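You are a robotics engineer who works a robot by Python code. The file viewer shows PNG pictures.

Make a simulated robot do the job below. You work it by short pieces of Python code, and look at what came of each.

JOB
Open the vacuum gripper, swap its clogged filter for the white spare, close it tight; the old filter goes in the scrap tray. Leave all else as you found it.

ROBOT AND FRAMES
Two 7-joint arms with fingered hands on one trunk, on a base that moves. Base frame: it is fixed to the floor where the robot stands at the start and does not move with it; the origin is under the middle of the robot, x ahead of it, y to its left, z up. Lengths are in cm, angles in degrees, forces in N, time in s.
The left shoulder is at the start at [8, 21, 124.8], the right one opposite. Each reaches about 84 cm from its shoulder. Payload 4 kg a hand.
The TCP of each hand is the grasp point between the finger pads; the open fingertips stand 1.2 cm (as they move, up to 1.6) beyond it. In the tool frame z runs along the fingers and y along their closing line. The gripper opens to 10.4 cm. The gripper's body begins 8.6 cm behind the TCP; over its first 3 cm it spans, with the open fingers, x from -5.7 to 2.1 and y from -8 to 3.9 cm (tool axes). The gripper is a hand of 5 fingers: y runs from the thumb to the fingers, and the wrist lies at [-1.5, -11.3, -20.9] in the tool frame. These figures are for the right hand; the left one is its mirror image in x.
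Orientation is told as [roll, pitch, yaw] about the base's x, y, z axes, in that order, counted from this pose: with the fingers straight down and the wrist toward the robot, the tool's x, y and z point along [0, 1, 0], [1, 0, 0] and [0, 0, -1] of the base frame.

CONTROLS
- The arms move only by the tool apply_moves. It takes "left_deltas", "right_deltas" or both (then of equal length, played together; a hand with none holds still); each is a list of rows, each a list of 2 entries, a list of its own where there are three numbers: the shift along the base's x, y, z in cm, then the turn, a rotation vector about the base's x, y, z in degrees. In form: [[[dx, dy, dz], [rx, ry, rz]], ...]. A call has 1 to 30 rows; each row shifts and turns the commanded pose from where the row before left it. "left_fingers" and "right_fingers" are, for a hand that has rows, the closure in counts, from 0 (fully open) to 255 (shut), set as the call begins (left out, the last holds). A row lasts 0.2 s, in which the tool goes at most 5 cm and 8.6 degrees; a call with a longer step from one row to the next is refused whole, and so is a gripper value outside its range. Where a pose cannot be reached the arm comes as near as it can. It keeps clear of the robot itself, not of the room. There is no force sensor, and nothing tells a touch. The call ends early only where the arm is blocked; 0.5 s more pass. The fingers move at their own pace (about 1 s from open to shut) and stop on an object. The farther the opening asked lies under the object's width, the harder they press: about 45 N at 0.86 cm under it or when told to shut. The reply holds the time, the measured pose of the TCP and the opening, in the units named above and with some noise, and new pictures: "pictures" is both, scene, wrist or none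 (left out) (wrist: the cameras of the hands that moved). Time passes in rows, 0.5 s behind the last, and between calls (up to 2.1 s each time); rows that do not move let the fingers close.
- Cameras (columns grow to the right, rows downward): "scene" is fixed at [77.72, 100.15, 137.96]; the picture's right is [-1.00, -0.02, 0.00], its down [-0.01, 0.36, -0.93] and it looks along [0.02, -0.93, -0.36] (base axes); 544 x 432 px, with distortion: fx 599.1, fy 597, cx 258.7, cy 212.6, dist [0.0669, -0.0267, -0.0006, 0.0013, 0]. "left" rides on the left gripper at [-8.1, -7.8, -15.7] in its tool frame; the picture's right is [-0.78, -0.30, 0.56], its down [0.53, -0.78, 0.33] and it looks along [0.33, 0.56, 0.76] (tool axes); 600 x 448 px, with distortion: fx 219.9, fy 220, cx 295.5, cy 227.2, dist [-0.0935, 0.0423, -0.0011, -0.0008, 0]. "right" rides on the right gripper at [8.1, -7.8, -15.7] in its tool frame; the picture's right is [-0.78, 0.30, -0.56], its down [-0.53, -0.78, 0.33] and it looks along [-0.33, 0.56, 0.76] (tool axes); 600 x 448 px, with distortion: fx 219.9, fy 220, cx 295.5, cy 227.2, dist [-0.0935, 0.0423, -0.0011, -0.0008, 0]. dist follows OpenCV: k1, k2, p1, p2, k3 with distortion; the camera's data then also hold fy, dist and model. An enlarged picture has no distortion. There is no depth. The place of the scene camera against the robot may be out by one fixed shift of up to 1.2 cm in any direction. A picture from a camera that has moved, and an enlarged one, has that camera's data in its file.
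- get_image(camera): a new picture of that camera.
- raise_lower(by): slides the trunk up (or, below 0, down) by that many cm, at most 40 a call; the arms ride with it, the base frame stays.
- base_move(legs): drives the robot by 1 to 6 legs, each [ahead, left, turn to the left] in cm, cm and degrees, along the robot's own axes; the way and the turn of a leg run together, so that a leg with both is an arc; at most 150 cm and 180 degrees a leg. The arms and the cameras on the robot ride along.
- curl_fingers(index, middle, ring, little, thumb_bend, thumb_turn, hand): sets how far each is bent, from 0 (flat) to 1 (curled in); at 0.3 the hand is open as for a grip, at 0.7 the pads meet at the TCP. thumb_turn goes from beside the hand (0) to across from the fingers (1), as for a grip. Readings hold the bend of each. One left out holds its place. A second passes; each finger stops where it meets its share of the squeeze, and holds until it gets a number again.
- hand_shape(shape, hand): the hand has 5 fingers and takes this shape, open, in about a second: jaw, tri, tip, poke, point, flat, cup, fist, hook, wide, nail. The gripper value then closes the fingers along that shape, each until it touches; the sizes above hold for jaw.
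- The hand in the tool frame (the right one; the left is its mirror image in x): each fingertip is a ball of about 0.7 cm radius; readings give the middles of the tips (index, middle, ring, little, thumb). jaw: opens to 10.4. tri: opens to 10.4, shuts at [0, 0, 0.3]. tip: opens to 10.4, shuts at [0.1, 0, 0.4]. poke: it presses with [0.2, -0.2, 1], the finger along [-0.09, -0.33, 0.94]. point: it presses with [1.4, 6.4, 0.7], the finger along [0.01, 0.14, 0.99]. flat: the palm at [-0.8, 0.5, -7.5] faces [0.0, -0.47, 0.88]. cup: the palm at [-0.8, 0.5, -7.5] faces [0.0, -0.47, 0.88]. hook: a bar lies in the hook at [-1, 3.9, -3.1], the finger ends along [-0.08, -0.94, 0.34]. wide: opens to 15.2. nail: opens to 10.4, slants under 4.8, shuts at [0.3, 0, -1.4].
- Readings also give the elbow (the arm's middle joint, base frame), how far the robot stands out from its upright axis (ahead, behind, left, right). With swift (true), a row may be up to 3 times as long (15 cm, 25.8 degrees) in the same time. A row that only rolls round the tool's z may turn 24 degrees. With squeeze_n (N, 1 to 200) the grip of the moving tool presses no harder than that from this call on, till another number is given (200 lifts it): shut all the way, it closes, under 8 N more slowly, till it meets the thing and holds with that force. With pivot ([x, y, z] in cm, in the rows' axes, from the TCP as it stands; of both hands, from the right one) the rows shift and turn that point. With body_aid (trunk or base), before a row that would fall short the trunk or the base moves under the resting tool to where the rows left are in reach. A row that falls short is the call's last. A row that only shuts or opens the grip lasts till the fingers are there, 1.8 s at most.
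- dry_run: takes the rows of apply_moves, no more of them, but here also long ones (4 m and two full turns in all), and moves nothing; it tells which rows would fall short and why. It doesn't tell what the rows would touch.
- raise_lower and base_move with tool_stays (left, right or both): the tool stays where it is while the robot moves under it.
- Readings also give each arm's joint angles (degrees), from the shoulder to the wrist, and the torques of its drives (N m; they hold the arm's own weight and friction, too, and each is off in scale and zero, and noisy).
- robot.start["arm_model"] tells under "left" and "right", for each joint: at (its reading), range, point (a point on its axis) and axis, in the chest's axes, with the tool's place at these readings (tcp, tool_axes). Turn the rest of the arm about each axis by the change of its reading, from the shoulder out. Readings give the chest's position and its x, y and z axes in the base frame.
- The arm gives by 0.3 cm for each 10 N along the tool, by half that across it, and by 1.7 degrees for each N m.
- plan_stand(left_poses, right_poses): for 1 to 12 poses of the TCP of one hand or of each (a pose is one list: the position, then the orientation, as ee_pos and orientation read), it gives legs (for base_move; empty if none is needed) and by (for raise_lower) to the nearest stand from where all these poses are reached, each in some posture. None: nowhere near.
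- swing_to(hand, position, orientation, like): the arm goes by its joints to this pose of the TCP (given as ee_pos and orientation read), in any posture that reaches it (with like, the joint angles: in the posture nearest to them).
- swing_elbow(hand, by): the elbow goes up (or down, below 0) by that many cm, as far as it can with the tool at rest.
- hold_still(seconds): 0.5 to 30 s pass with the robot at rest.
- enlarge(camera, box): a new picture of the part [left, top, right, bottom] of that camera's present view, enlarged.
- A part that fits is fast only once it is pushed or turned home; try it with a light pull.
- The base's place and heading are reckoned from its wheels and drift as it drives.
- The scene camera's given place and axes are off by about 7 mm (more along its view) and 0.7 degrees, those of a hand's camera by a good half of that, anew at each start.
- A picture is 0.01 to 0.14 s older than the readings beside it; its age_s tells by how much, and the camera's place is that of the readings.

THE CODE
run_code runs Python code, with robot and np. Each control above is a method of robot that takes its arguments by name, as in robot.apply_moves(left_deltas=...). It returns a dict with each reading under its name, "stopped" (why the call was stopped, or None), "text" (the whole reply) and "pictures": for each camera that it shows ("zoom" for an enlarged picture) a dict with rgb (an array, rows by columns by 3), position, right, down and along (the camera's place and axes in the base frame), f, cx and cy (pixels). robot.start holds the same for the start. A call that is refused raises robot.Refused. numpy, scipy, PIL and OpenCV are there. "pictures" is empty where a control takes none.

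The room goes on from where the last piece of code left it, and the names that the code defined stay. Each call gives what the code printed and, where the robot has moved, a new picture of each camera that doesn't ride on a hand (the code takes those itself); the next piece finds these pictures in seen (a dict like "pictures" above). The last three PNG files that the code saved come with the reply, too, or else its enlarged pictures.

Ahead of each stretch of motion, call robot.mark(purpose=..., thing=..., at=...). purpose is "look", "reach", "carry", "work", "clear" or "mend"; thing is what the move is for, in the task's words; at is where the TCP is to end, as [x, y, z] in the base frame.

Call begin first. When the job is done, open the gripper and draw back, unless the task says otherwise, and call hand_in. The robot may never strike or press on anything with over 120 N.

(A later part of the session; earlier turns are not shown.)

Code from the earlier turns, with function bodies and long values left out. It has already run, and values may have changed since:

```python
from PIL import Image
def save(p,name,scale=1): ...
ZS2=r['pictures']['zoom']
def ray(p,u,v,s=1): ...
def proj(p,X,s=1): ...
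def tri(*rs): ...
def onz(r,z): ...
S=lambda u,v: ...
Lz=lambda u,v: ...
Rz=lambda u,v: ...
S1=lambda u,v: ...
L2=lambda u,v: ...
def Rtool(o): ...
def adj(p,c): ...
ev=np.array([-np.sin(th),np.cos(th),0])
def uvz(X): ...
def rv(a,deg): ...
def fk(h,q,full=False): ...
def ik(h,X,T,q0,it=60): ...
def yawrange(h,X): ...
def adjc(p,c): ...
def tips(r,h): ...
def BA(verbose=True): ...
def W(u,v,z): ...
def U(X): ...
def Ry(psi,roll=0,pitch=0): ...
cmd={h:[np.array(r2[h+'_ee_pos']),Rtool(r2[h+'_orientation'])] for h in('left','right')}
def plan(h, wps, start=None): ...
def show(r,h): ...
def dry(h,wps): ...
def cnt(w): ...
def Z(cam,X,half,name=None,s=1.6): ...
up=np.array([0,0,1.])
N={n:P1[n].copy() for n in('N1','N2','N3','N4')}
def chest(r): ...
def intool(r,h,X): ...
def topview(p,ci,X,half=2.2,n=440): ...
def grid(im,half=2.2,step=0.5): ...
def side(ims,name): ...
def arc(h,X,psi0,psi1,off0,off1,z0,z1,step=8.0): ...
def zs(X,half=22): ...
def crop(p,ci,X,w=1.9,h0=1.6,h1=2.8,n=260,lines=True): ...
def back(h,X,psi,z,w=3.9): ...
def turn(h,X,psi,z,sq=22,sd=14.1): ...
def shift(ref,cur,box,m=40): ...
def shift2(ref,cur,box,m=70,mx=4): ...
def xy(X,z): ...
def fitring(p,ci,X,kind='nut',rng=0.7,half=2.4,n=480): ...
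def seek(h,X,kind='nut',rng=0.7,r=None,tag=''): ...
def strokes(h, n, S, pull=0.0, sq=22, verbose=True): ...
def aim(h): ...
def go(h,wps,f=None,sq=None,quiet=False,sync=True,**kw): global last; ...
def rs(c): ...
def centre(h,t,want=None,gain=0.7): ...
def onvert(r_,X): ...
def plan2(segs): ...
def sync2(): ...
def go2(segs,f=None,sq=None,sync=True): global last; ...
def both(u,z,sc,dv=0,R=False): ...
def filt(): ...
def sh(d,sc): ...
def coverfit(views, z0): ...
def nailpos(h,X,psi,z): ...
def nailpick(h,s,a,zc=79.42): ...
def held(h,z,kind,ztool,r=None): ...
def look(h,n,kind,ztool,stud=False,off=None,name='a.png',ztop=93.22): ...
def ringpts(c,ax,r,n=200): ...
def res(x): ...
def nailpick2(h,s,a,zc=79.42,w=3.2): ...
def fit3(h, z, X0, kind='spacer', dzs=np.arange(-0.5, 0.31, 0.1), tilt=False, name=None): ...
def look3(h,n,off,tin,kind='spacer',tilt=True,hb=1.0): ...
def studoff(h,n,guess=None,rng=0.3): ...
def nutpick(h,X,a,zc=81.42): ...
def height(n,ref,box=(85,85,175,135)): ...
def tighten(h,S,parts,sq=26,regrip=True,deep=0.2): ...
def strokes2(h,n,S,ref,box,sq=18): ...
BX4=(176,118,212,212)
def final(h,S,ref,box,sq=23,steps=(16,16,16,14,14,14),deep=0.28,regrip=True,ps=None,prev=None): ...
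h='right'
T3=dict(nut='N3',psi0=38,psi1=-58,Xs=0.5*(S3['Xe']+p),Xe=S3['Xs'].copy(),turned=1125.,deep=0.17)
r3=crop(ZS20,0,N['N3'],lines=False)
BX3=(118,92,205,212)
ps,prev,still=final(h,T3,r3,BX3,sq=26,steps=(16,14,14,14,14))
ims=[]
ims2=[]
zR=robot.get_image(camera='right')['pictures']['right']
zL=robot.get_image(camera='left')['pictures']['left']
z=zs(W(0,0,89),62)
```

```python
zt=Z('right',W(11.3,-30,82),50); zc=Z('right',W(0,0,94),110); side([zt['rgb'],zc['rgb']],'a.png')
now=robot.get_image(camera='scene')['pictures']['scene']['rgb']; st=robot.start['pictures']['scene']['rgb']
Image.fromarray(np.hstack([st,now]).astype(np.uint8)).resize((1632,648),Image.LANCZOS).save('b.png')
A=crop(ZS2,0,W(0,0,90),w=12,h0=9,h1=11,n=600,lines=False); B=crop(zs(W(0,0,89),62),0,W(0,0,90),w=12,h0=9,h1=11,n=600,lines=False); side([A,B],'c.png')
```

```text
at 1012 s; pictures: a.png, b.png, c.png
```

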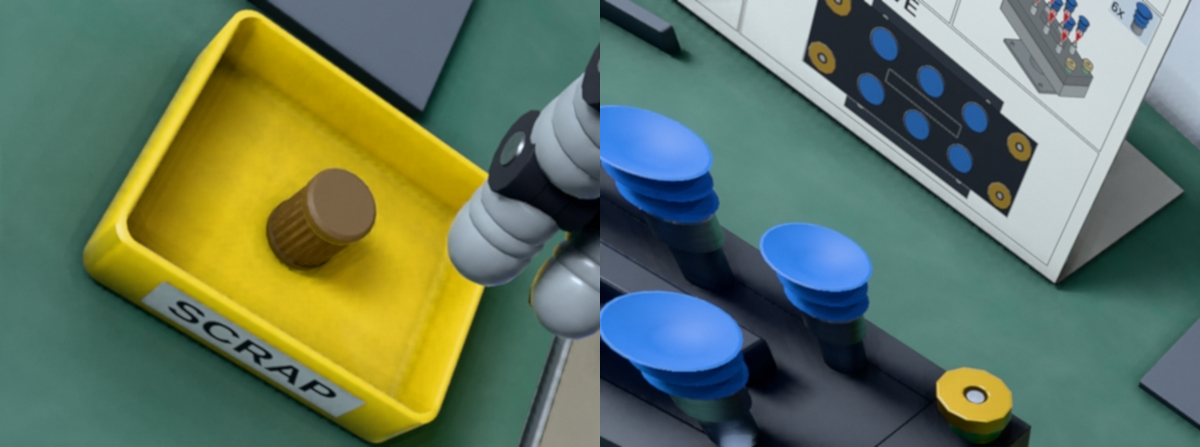

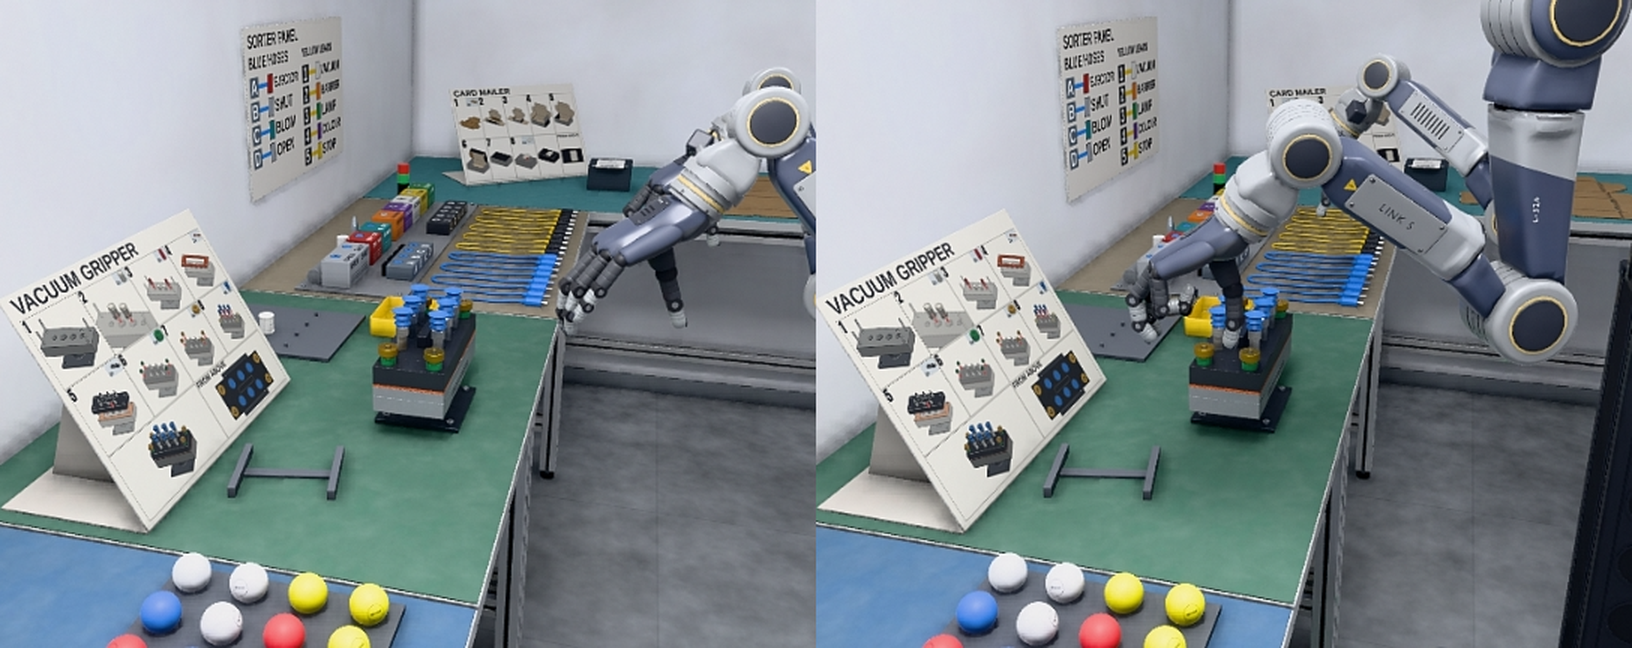

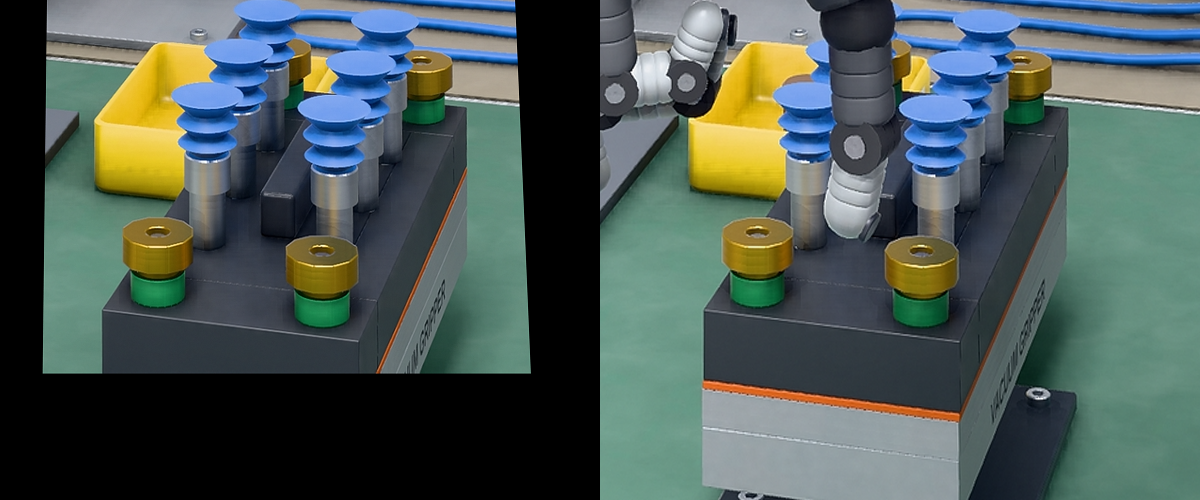

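```python
robot.mark(purpose='clear',thing='both hands, clear of the vacuum gripper',at=list(cmd['right'][0]))
row=[[[0,0,1.5],[0,0,0]]]*2
r=robot.apply_moves(left_deltas=row,right_deltas=row,left_fingers=0,right_fingers=0)
print(r['stopped'],U(r['left_ee_pos']),U(r['right_ee_pos']),r['left_grip_width'],r['right_grip_width'])
z=zs(W(0,0,89),62); save(z,'b.png',1.6)
```

```text
None [ -1.05  29.94 106.23] [ -2.99 -28.   105.83] 10.27 9.54
at 1014 s; pictures: scene, b.png
```

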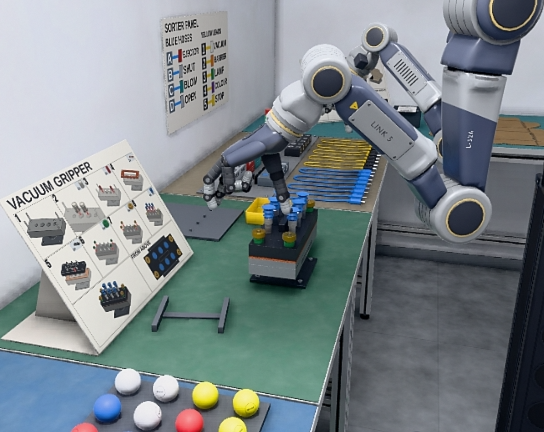

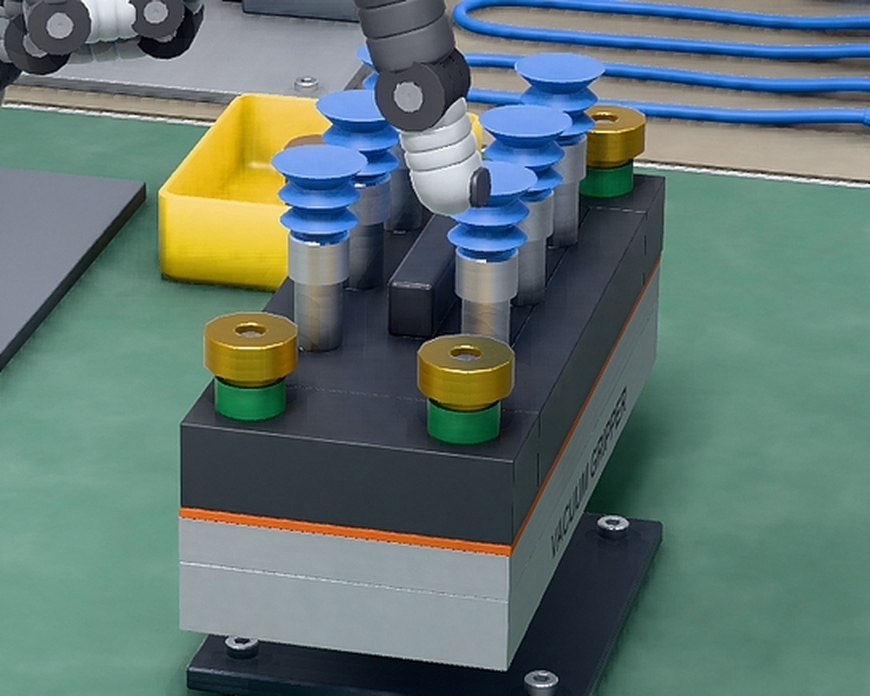

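Request:
hand_in()

```text
Handed in.
```

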